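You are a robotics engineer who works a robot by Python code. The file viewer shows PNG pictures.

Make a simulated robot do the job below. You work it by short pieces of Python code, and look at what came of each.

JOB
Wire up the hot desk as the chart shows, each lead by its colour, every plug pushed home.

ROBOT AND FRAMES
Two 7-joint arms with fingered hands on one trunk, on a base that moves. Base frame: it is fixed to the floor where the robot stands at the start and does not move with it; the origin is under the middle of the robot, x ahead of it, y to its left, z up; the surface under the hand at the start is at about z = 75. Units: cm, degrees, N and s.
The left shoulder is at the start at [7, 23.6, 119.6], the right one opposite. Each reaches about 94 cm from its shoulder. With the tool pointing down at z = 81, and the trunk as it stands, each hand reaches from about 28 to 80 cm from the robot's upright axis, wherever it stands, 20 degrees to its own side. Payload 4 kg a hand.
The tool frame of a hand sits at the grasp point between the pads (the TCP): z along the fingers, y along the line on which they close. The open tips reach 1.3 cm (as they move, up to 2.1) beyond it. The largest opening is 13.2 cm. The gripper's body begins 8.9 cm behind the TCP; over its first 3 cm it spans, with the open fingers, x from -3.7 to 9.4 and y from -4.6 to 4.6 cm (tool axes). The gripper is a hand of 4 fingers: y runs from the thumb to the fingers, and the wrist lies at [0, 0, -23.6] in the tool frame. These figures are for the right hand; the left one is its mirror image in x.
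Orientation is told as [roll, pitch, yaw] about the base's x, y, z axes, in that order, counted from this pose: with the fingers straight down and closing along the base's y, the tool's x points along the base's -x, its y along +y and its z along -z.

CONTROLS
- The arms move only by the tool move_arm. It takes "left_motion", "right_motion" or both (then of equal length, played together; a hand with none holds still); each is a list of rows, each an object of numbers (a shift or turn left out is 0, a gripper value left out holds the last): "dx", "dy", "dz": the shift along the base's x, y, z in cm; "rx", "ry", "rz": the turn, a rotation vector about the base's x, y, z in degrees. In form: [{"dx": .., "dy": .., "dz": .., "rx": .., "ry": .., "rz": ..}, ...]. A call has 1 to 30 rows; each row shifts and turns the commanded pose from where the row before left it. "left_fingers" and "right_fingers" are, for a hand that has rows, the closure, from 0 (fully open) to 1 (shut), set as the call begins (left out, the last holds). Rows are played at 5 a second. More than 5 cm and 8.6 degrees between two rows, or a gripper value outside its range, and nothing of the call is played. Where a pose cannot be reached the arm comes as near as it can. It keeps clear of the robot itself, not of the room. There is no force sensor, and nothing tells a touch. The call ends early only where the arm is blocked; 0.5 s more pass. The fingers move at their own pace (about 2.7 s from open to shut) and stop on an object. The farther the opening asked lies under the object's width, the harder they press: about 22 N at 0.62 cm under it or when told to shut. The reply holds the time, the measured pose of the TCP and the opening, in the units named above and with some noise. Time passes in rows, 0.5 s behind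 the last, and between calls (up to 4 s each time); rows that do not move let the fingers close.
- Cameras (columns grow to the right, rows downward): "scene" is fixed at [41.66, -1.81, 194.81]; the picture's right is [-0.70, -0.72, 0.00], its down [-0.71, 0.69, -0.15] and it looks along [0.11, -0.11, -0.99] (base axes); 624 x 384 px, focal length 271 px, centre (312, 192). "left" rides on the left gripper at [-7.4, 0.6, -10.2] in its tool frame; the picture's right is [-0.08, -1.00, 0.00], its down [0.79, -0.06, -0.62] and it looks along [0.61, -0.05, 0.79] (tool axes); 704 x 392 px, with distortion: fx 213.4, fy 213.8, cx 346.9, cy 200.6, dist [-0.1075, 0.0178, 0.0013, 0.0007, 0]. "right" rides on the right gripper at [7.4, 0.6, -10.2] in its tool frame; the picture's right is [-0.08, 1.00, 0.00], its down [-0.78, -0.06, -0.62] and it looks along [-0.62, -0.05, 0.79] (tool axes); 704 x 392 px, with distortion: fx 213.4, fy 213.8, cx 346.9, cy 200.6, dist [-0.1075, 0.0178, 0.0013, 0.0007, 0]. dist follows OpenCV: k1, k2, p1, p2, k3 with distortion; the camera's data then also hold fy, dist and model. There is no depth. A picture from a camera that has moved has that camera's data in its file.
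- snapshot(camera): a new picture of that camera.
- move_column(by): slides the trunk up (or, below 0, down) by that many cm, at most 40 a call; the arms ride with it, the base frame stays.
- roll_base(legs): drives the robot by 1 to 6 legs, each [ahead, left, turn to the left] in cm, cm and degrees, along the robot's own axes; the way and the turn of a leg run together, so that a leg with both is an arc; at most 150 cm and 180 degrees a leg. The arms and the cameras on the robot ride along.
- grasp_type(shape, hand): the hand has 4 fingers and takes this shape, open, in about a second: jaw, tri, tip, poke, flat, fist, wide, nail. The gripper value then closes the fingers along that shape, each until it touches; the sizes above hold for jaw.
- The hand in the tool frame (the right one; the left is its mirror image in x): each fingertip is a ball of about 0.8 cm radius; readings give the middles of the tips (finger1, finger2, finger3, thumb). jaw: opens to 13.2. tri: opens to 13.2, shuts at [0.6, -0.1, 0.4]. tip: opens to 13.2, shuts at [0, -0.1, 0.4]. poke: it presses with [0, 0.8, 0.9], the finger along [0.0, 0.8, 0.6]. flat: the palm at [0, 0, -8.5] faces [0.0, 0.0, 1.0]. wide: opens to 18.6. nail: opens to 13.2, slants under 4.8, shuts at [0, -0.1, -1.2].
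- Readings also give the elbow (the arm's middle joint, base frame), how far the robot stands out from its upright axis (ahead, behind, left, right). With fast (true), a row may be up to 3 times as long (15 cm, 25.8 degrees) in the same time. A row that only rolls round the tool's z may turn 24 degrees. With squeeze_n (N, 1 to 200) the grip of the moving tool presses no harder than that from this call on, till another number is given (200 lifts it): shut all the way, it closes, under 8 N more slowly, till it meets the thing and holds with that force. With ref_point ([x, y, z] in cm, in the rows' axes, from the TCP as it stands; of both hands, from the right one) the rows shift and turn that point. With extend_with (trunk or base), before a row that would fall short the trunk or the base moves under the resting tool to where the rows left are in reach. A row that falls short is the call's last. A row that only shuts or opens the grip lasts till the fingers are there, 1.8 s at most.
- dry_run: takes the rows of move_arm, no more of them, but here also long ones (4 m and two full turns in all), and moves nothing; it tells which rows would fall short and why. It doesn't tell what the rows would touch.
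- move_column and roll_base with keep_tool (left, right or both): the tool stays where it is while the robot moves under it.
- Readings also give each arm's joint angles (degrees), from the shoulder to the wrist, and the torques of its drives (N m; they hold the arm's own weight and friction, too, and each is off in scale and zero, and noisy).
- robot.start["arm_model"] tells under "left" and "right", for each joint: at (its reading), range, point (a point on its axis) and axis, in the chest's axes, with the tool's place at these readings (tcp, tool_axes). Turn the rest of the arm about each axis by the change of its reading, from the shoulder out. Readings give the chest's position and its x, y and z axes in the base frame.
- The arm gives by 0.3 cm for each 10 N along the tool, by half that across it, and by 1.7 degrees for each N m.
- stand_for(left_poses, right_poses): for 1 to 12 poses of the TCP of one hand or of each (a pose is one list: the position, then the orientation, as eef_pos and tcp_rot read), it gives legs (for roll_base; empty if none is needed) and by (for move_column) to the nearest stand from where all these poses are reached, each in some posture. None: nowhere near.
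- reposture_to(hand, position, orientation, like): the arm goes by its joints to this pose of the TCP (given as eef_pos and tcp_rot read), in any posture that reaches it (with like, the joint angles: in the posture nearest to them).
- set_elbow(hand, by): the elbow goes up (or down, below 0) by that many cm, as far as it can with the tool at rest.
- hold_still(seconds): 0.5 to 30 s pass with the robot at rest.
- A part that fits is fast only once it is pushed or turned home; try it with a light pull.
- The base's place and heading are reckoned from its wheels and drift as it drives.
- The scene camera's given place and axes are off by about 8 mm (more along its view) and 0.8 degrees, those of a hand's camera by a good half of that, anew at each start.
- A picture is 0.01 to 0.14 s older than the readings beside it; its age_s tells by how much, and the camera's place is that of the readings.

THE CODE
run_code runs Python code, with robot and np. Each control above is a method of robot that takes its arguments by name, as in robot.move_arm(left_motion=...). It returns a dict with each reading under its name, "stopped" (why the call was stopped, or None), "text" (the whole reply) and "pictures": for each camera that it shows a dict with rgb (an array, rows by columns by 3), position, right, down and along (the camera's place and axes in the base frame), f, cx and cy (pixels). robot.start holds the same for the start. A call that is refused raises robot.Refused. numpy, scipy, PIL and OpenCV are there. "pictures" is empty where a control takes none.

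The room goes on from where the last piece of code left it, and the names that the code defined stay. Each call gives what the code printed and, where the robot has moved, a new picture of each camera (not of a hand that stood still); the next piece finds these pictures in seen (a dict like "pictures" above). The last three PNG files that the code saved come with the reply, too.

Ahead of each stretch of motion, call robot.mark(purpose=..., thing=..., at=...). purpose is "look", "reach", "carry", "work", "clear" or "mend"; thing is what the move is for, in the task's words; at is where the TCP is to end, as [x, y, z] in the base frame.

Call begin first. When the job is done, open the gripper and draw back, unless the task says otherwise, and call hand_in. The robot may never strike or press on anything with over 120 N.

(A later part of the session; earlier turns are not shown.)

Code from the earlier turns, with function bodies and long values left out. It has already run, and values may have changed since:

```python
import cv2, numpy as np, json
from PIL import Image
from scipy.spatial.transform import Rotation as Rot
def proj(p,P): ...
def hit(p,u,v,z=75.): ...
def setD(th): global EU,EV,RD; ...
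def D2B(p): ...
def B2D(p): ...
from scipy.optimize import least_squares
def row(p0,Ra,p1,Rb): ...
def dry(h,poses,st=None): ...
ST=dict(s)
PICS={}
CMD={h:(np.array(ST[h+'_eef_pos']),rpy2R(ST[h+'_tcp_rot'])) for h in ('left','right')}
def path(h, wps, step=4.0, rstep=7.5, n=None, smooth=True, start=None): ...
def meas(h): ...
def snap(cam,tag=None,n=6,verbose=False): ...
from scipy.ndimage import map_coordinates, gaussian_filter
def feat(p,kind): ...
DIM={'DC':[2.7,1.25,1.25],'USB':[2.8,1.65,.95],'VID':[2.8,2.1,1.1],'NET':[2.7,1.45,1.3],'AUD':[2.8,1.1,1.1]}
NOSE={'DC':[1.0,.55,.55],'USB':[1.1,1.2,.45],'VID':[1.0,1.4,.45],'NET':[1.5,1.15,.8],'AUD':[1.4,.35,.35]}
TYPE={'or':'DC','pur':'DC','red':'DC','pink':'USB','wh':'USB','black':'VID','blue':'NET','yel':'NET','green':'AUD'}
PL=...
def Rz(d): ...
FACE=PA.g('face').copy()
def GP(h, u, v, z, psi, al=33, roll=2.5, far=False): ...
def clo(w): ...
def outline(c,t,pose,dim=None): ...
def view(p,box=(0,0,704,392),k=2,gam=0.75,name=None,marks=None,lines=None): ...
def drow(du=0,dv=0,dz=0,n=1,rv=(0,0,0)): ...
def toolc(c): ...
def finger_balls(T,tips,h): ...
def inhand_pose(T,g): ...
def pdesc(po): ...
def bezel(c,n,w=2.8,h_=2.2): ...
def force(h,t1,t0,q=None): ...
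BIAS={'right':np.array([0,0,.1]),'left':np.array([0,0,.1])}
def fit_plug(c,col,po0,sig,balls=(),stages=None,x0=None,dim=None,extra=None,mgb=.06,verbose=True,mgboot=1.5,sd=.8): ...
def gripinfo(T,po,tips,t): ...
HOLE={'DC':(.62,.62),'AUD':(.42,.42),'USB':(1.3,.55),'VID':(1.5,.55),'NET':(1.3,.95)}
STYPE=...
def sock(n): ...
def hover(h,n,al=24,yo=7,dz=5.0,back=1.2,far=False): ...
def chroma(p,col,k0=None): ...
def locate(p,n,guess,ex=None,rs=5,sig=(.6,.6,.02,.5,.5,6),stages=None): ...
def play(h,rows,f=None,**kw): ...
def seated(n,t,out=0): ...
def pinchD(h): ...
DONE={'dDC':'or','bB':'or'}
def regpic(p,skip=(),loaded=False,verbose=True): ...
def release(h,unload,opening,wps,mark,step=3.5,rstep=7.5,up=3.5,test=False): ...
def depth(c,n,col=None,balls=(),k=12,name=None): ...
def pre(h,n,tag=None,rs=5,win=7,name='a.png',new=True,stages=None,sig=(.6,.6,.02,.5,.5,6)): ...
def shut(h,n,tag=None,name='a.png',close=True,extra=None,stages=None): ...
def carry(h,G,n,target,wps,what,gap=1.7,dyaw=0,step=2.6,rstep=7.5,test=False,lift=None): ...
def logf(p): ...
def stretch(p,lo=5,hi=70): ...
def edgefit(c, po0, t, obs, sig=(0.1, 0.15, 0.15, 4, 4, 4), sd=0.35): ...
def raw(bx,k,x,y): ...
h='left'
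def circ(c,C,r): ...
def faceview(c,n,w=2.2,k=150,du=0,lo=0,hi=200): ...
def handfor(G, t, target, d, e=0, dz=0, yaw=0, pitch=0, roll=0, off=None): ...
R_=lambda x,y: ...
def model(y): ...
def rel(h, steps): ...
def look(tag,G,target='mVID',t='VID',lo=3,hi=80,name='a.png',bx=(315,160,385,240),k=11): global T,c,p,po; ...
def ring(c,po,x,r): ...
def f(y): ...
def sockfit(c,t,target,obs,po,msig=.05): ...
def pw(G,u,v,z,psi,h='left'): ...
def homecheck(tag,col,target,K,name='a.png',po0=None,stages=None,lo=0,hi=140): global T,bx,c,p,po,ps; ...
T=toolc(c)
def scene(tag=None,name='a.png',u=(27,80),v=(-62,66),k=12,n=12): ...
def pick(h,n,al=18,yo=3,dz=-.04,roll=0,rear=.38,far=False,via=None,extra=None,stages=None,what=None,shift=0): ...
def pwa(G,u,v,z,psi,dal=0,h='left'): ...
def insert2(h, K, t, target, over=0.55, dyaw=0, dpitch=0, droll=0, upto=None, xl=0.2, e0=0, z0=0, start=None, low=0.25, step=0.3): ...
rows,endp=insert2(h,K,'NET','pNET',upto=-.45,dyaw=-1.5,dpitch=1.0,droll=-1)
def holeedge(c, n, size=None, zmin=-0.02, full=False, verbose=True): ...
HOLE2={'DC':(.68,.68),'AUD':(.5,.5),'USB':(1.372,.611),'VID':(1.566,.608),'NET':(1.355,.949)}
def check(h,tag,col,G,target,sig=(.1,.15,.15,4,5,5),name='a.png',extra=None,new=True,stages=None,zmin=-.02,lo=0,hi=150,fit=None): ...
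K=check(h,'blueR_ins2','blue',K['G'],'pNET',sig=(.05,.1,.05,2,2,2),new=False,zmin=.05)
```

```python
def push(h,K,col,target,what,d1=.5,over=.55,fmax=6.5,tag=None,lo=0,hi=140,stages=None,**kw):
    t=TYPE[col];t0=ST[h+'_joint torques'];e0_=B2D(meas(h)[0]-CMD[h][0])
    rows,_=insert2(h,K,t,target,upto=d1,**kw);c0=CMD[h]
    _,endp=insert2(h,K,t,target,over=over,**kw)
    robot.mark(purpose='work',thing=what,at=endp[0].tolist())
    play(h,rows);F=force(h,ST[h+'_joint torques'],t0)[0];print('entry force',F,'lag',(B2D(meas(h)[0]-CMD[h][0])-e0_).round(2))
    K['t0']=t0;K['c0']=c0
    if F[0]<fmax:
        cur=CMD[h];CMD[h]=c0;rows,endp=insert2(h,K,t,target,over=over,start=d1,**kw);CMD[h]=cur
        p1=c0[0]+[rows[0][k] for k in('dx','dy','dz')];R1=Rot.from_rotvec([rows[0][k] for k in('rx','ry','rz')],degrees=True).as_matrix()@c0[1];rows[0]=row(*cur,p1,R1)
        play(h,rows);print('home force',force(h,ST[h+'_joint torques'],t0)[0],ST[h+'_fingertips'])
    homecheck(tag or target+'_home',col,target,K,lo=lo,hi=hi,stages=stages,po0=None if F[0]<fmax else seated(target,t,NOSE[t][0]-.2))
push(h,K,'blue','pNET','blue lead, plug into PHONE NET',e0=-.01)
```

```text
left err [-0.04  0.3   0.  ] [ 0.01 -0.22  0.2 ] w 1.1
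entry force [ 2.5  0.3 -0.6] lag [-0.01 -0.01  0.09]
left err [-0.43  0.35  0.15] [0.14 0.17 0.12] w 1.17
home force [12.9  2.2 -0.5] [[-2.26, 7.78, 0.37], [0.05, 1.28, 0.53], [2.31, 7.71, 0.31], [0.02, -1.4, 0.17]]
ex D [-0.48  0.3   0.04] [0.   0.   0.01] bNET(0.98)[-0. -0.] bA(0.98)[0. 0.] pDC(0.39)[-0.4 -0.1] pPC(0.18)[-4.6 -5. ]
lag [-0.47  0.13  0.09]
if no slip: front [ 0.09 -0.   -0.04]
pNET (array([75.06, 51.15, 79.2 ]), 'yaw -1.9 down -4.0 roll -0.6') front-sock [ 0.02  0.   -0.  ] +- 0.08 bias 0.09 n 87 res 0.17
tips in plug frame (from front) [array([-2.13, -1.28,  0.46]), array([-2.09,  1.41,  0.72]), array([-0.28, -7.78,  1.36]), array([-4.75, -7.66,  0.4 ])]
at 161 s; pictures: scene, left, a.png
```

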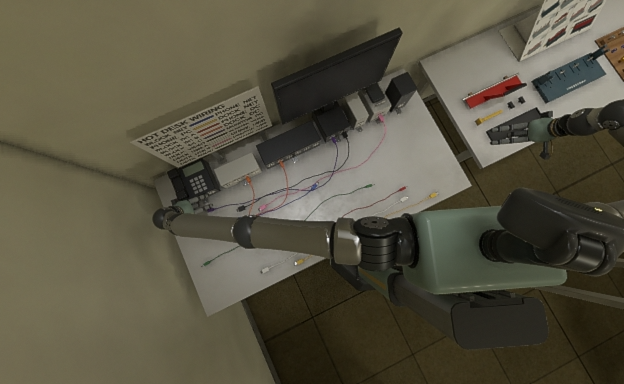

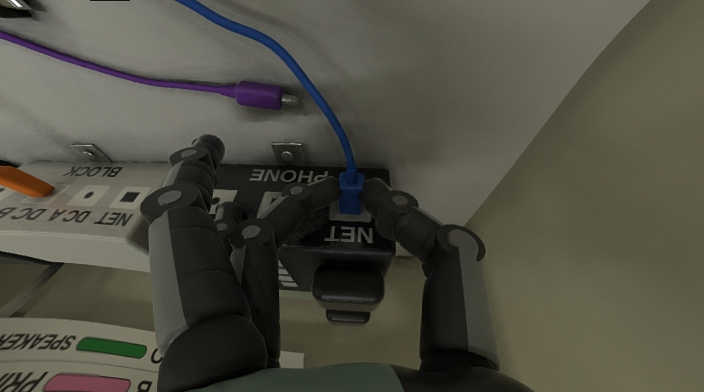

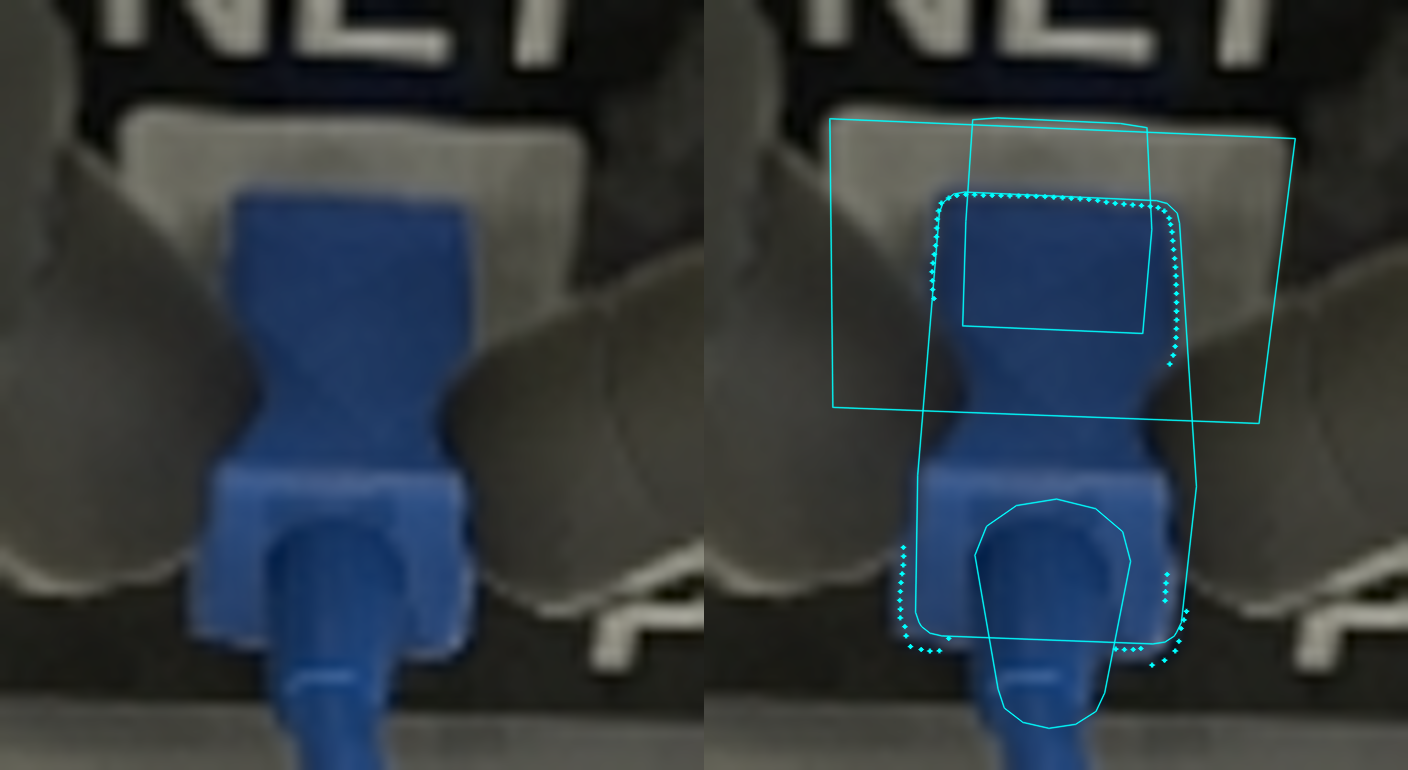

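```python
T0_=T
play(h,drow(du=.18,dv=-.12));print('force',force(h,ST[h+'_joint torques'],K['t0'])[0],ST[h+'_fingertips'])
homecheck('pNET_home2','blue','pNET',K);print('advance',B2D(T[0]-T0_[0]).round(2))
c_=regpic(PICS['blueR_ins2'],verbose=False)
for n in('purL','blackL'):
    PL[n],im=locate(c_ if False else PICS['blueR_ins'],n,{'purL':[70.2,44.8,80],'blackL':[64.8,32.2,90]}[n],rs=14)
    Image.fromarray(im).save('b.png' if n=='purL' else 'c.png')
```

```text
left err [-0.58  0.45  0.16] [0.24 0.17 0.15] w 1.18
force [15.4  0.3 -2.2] [[-2.26, 7.78, 0.37], [0.05, 1.28, 0.53], [2.31, 7.71, 0.31], [0.02, -1.4, 0.17]]
ex D [-0.63  0.39  0.06] [-0.   -0.    0.01] bNET(0.98)[-0. -0.] bA(0.98)[0. 0.] pDC(0.41)[-0.4  0.1] pPC(0.18)[-4.6 -4.9]
lag [-0.62  0.22  0.12]
if no slip: front [ 0.12 -0.04 -0.02]
pNET (array([75.07, 51.12, 79.16]), 'yaw -0.8 down -5.9 roll 0.5') front-sock [0.04 0.   0.  ] +- 0.08 bias 0.0 n 89 res 0.16
tips in plug frame (from front) [array([-2.12, -1.26,  0.58]), array([-2.01,  1.44,  0.78]), array([-0.38, -7.78,  1.54]), array([-4.88, -7.58,  0.74])]
advance [ 0.03 -0.03  0.03]
plug x [ 0.02 -0.02 -0.   -0.01  0.07 -0.66  0.07] +- [0.02 0.02 0.02 0.5  0.49 0.86 0.08] n 114 res 0.12
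purL [70.21 45.39 79.34]
plug x [ 0.23  0.03  0.    0.41 -0.37 -1.85 -0.31] +- [0.03 0.01 0.02 0.4  0.34 0.27 0.08] n 234 res 0.13
blackL [64.89 32.65 88.15]
at 162 s; pictures: scene, a.png, b.png, c.png
```

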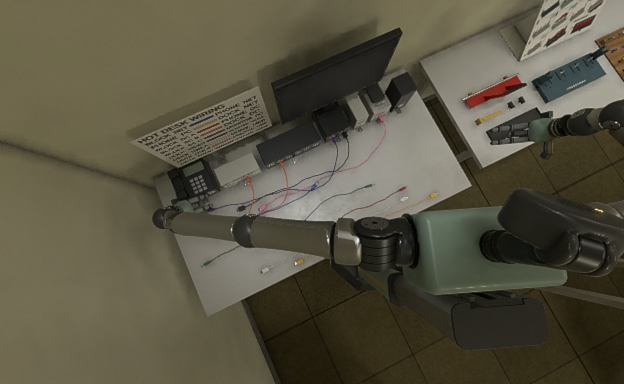

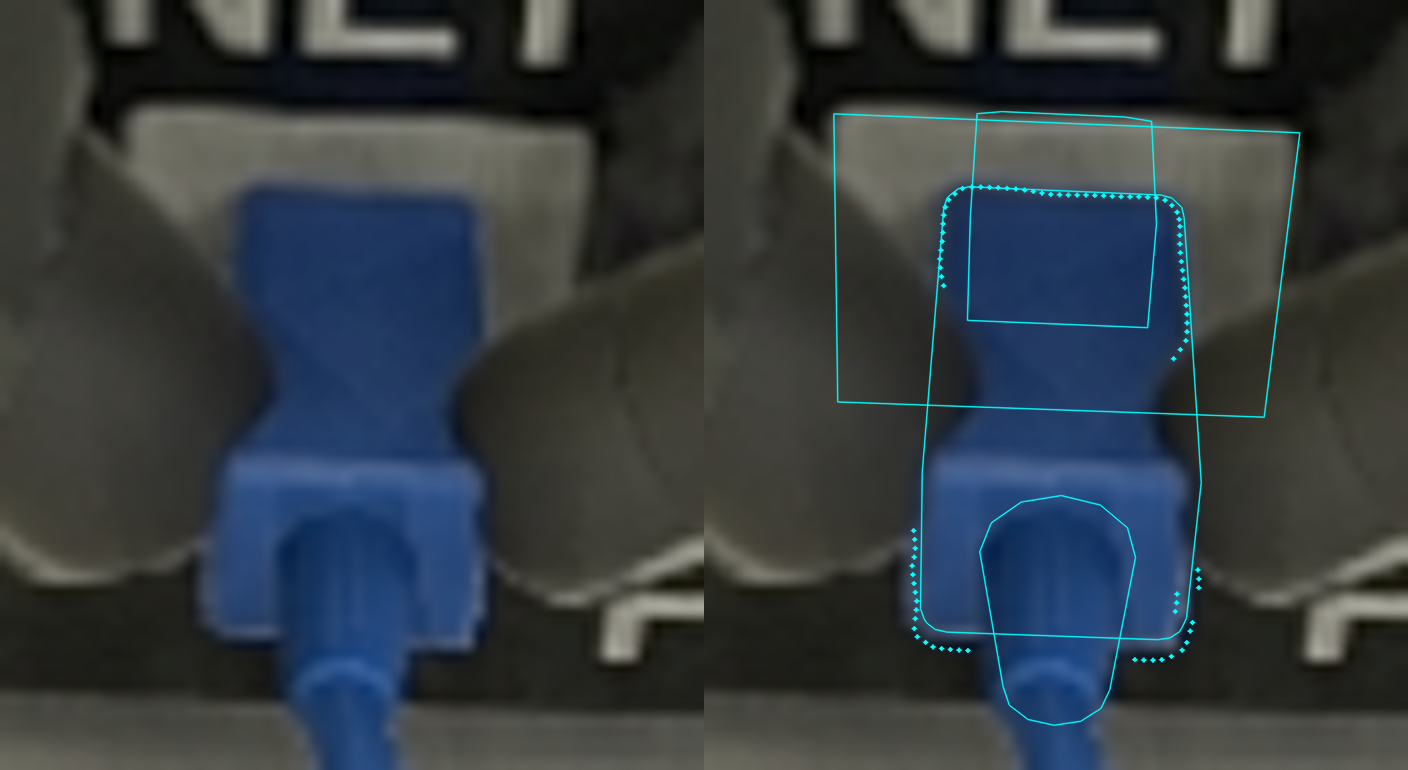

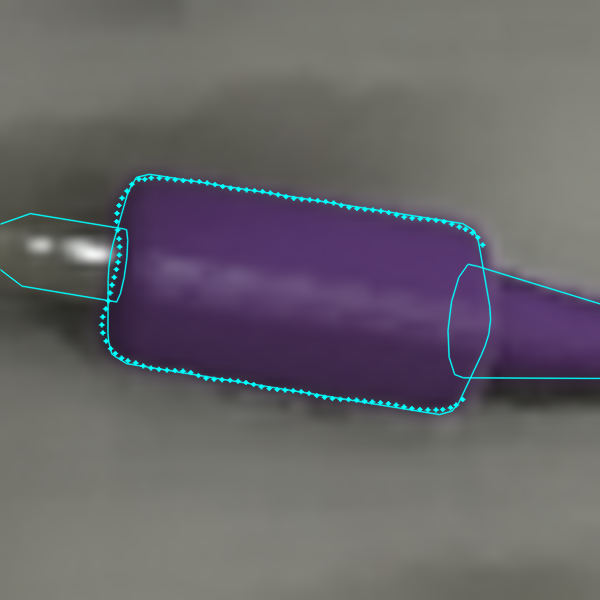

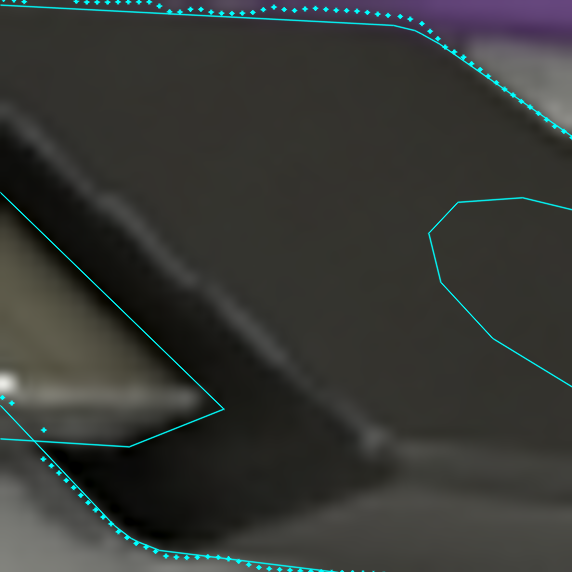

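```python
DONE['pNET']='blue'
view(PICS['L_b'],(300,0,480,170),7,gam=.6,name='a.png')
view(PICS['purR_home2'],(420,0,704,130),5,gam=.6,name='b.png')
sq=scene('sc11','c.png',u=(44,78),v=(-26,52),k=20,n=24)
```

```text
at 162 s; pictures: a.png, b.png, c.png
```

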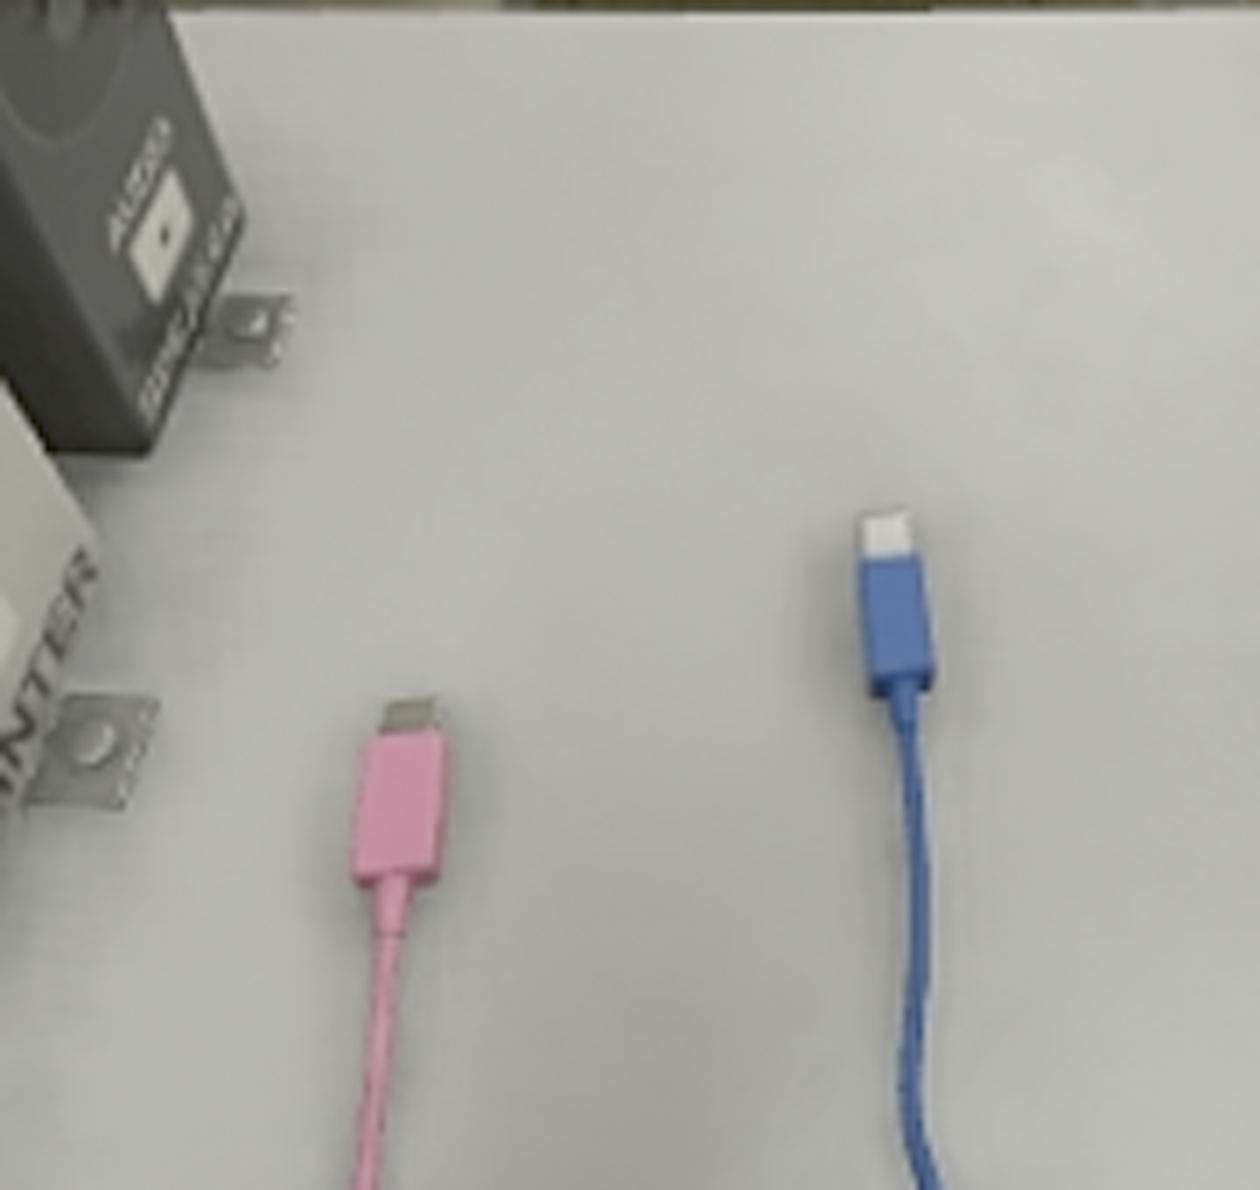

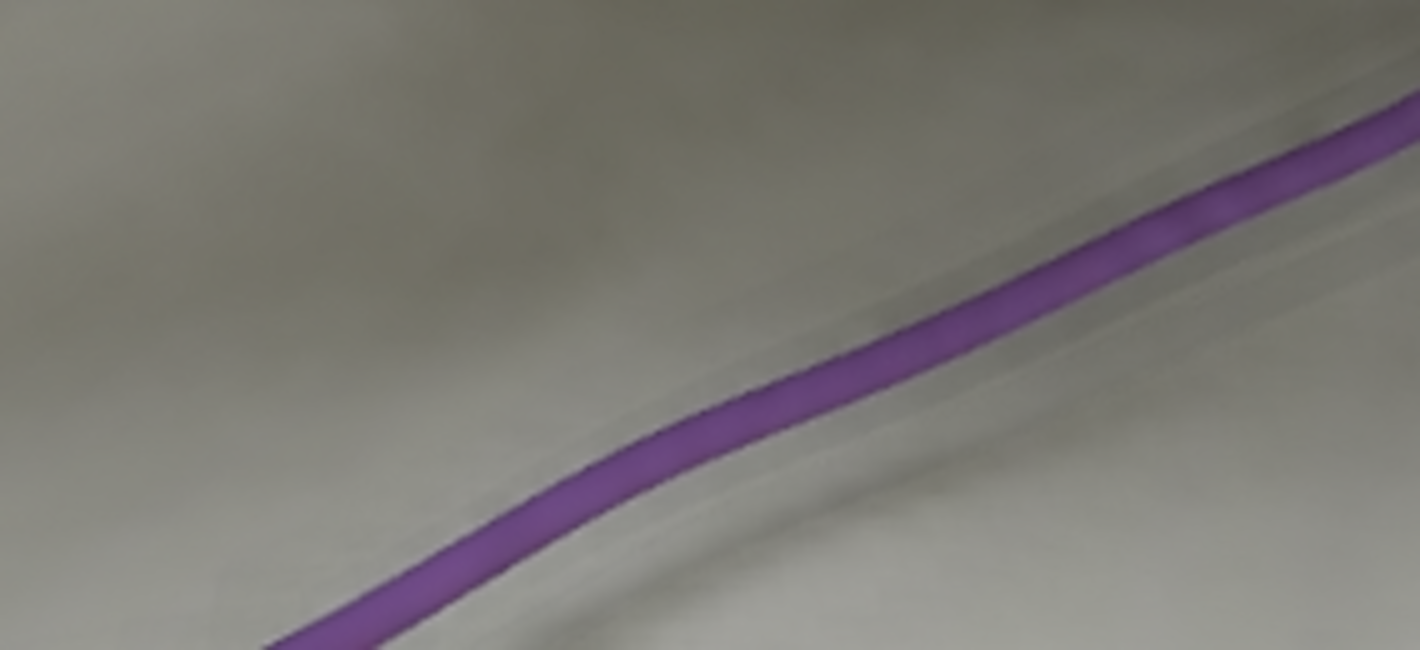

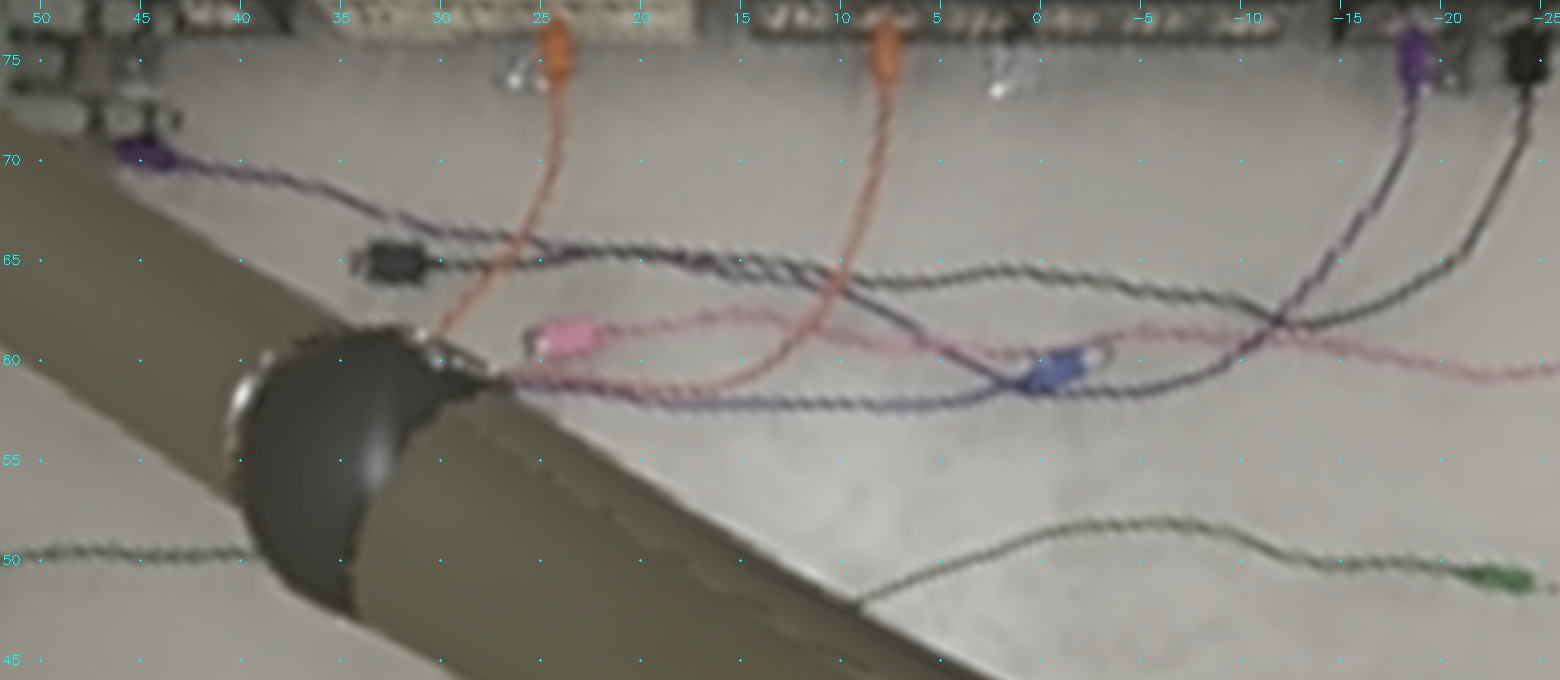

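```python
view(PICS['L_a'],(310,0,470,140),9,gam=.6,name='a.png');view(PICS['obs_left8'],(300,60,520,190),6,gam=.6,name='b.png');
```

```text
at 162 s; pictures: a.png, b.png
```

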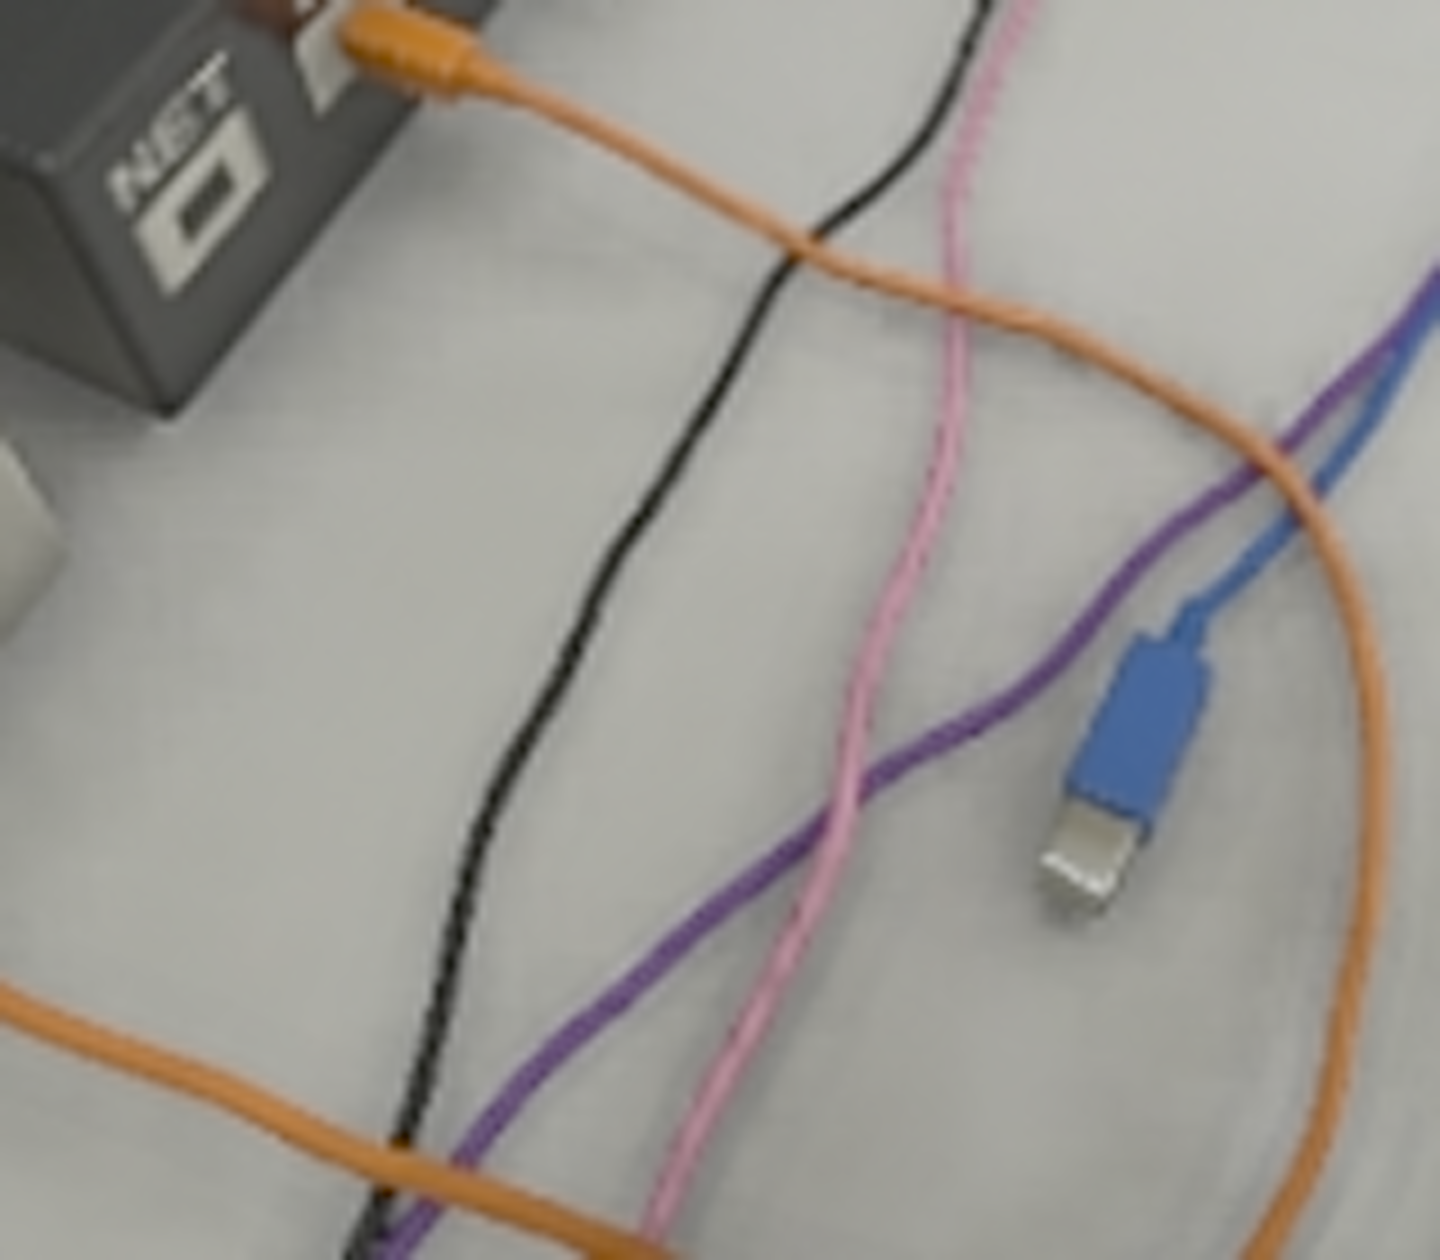

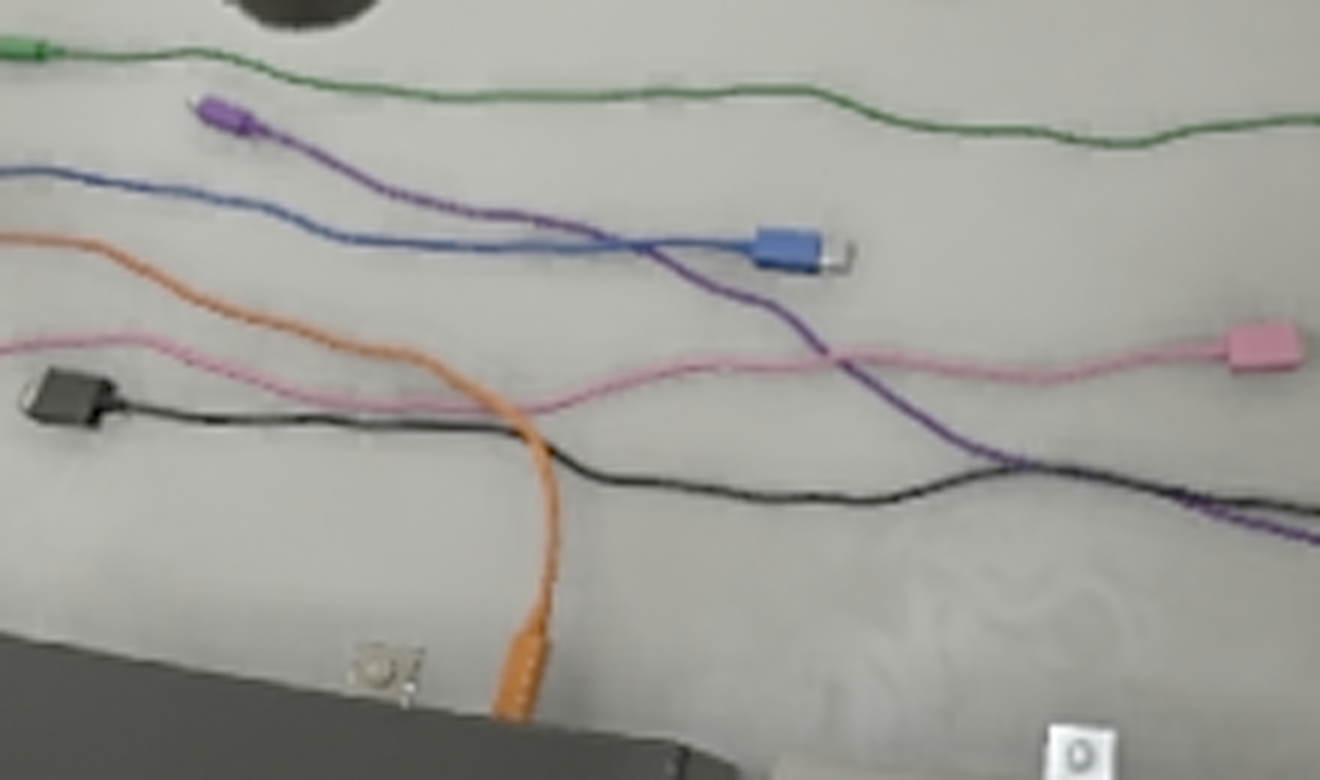

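```python
PL['blueL']=[59.6,-1.0,-66]
hv=hover(h,'blueL',al=18,yo=0,dz=4.5,back=1.2)
wps=[GP(h,66,42,85,-12,16,0),GP(h,61,16,85,-45,14,0),hv]
release(h,.55,2.5,wps,None,test=True)
release(h,.55,2.5,wps,dict(purpose='reach',thing='blue lead, free plug',at=hv[0].tolist()))
c=pre(h,'blueL',rs=12,win=8,sig=(.6,.6,.25,12,10,10));sq=scene('sc12','b.png')
```

```text
every row is in reach
left fingertips at the last pose, as now bent (base frame): [[48.6, -16.6, 80.0], [55.4, -18.2, 80.3], [49.1, -21.0, 81.4], [58.0, -17.8, 80.5]]
left err [-0.15  0.48  0.1 ] [ 0.3  -0.24  0.18] w 1.18
left err [0.25 0.21 0.16] [ 0.15 -0.38  0.12] w 2.62
left D [59.04  1.07 80.92] rpy [2.2, 18.0, 96.6] w 2.62 q [65.6, 95.8, -110.4, 127.3, -34.0, -13.9, -26.4] el [ 45.  30. 128.]
ex D [0.17 0.07 0.07] [ 0.02 -0.03  0.03] dNET(0.44)[ 4.1 -0.7] dVID(0.97)[-0.  0.] dUA(0.58)[-0.6  0.4] dUB(0.14)[-3.8 -2.3] dAUD(0.98)[ 0. -0.] drv(0.97)[ 0. -0.] spk(0.42)[-0.2  0. ]
bias [0.28 0.15 0.19]
plug x [-0.07 -0.13  0.04 -2.12  0.92 -6.71 -0.07] +- [0.18 0.02 0.19 2.45 3.09 0.91 0.2 ] n 73 res 0.11
blueL [ 59.51  -0.76 -72.72]
at 168 s; pictures: scene, left, a.png, b.png
```

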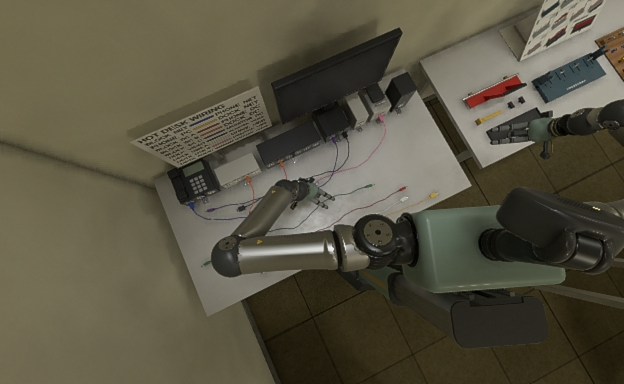

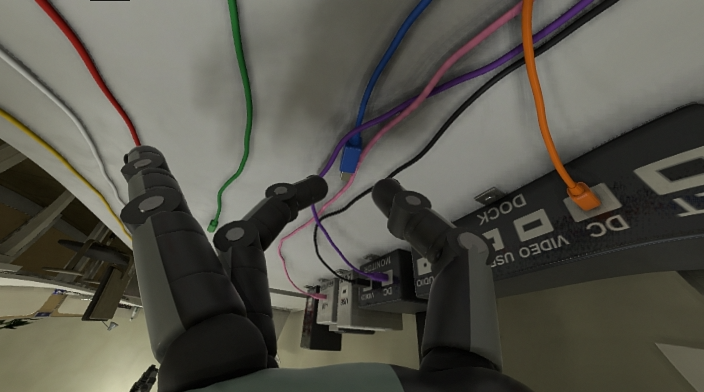

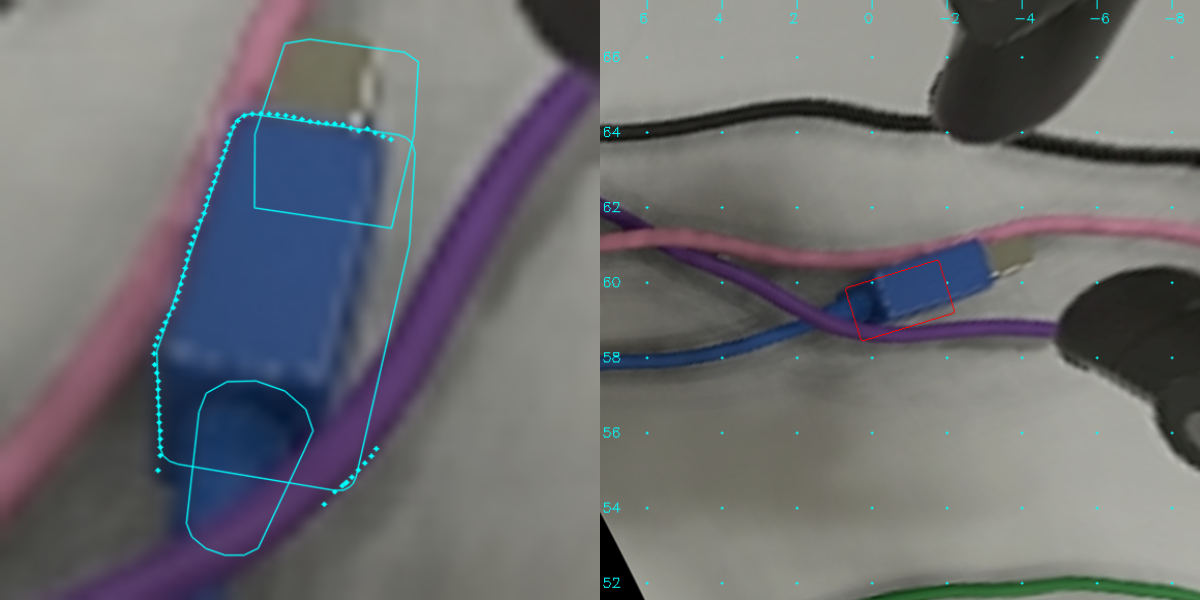

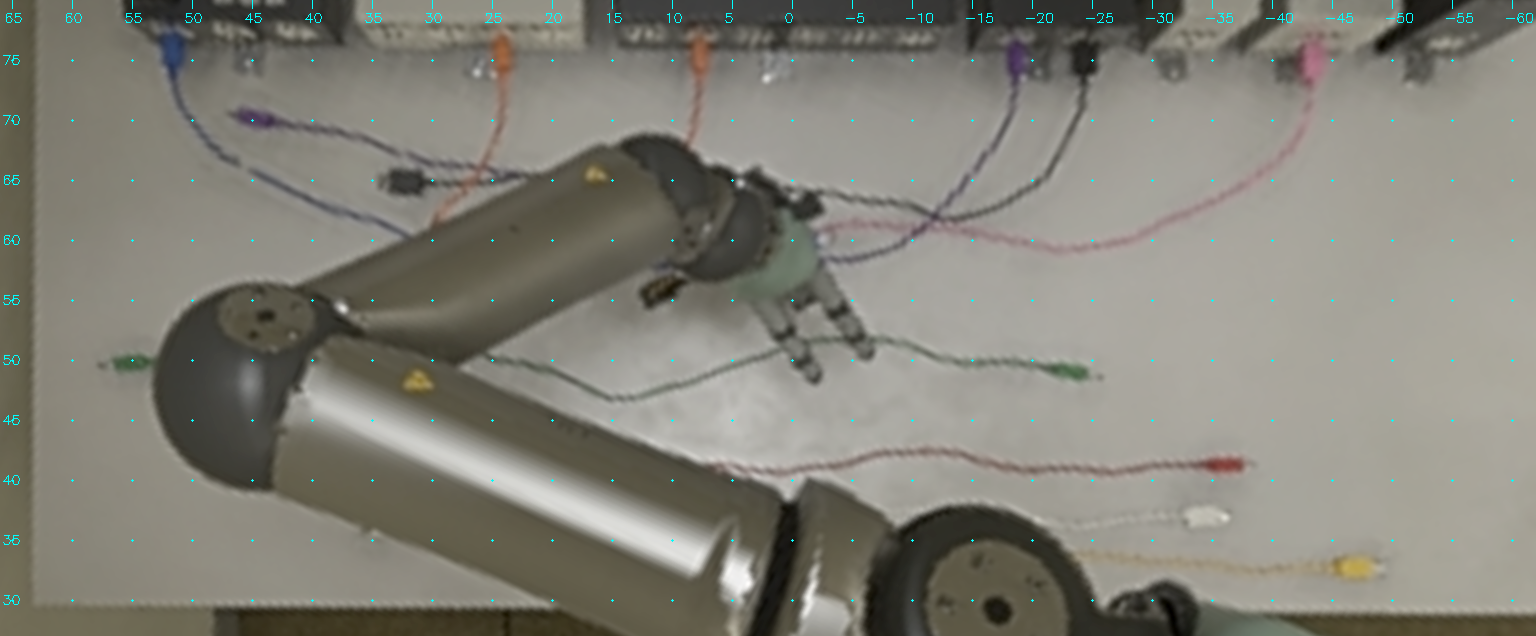

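```python
def GPb(*a,**k): P,R=GP(h,*a,**k);return P-BIAS[h],R
BIAS[h]=D2B((.15,.15,.12))
g1=GPb(69.8,-17.0,82,-16,18,0);g2=GPb(69.8,-17.0,77.7,-16,18,0)
ring_=[GPb(66,-14.2,78.2,-35,18,0),GPb(61.8,-8.5,79.6,-55,18,0),GPb(60.3,-2.5,80.8,-72,16,0),GPb(63.5,-.5,80.6,-80,16,0),GPb(64.3,-.3,78.0,-82,16,0)]
print(dry(h,[g1,g2]+ring_,ST)['text'][:80])
robot.mark(purpose='mend',thing='purple cord, lift it off the blue plug',at=g2[0].tolist())
play(h,path(h,[GPb(64,-9,83,-42,18,0),g1,g2],step=3))
p=snap(h,'ring0');c=regpic(p);view(p,(200,0,520,260),4,gam=.6,name='a.png');print([B2D(toolc(c)[0]+toolc(c)[1]@x).round(1) for x in p['tips']])
```

```text
every row is in reach
left fingertips at the last pose, as now bent (base frame)
left err [0.22 0.06 0.1 ] [ 0.06 -0.12 -0.17] w 2.62
ex D [ 0.03 -0.03  0.03] [-0.06 -0.01 -0.06] dVID(0.97)[-0.1  0. ] dUA(0.97)[ 0.1 -0. ] dUB(0.97)[ 0.1 -0. ] dAUD(0.23)[ 2.1 -5.8] drv(0.28)[-1.7 -4. ] spk(0.98)[-0.  0.]
[array([ 64.5, -26.2,  78.5]), array([ 69.3, -19.1,  77.7]), array([ 68.6, -27.4,  80.1]), array([ 70.5, -14.8,  77.8])]
at 171 s; pictures: scene, left, a.png
```

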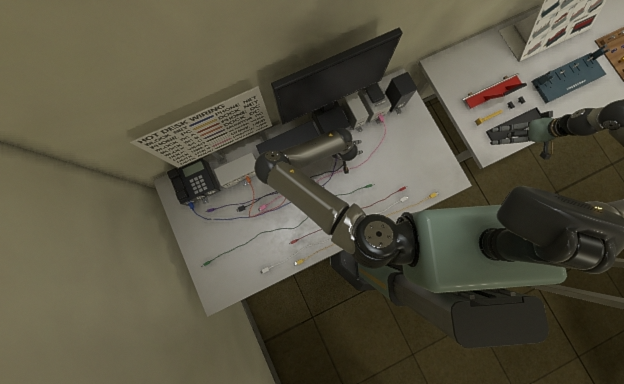

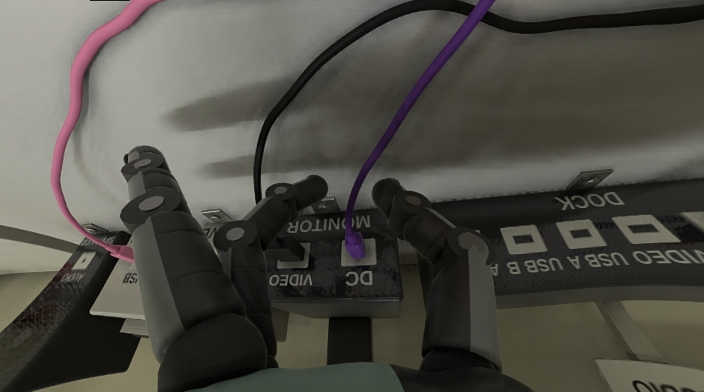

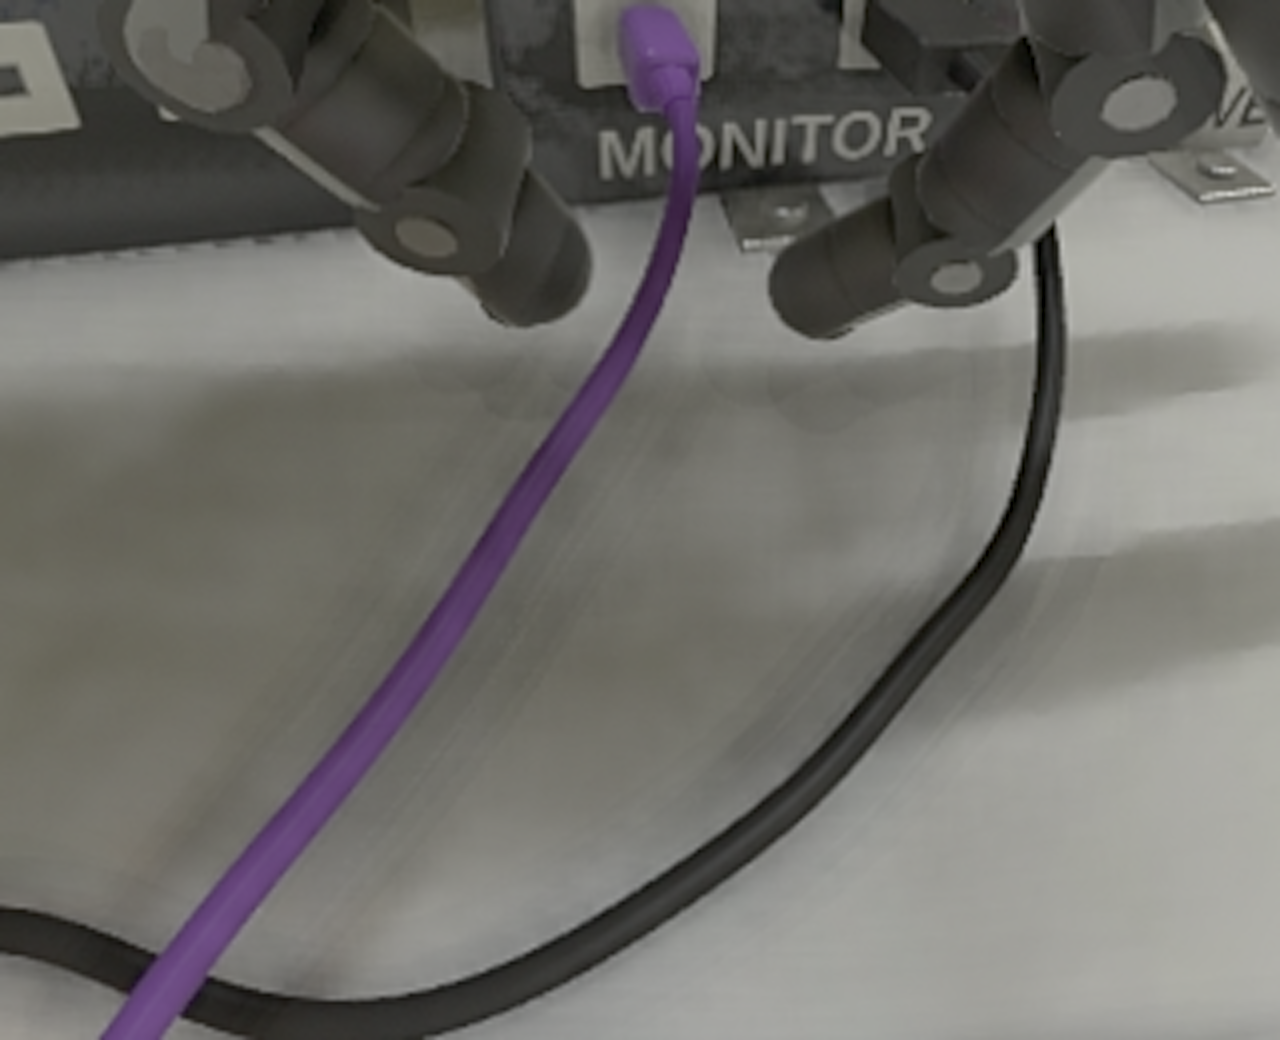

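```python
c1=regpic(PICS['blueL_pre'],verbose=False);A1=chroma(c1,'pur');A1=A1[...,0] if A1.ndim==3 else A1
for x,y in[(683,150),(672,245),(640,315),(590,410),(520,510),(430,650),(300,820)]:
    uv=raw((200,0,520,260),4,x,y);zs=np.linspace(75.2,80,97);X=np.array([hit(c,*uv,z) for z in zs]);q=proj(c1,X)
    I=map_coordinates(A1,[q[:,1],q[:,0]],order=1);i=np.argmax(gaussian_filter(I,2));print(B2D(X[i]).round(2),I[i].round(1))
```

```text
[ 71.05 -17.41  79.2 ] 30.7
[ 69.06 -16.86  78.85] 27.3
[ 67.97 -16.25  78.6 ] 27.3
[ 66.84 -15.47  78.2 ] 30.4
[ 65.74 -14.59  77.95] 30.3
[ 64.44 -13.62  77.65] 31.0
[ 63.16 -12.47  77.35] 33.3
at 171 s; pictures: none, as the robot has not moved
```

```python
robot.mark(purpose='mend',thing='purple cord, lift it off the blue plug',at=ring_[-1][0].tolist())
play(h,drow(n=1),clo(.08));print(ST[h+'_fingertips'])
play(h,path(h,ring_[:4],step=2.0));print(ST[h+'_fingertips'])
p=snap(h,'ring1');view(p,(150,0,560,300),3,gam=.6,name='a.png');sq=scene('sc13','b.png')
```

```text
left err [0.23 0.07 0.11] [ 0.06 -0.12 -0.17] w 0.02
[[-2.16, 8.38, 0.24], [0.01, 0.54, 0.36], [2.31, 8.46, -0.02], [0.01, -0.62, 0.28]]
left err [-0.03  0.16  0.29] [-0.57 -0.2  -0.07] w 0.02
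[[-2.16, 8.38, 0.24], [0.01, 0.54, 0.36], [2.33, 7.79, 0.46], [0.01, -0.62, 0.28]]
at 176 s; pictures: scene, left, a.png, b.png
```

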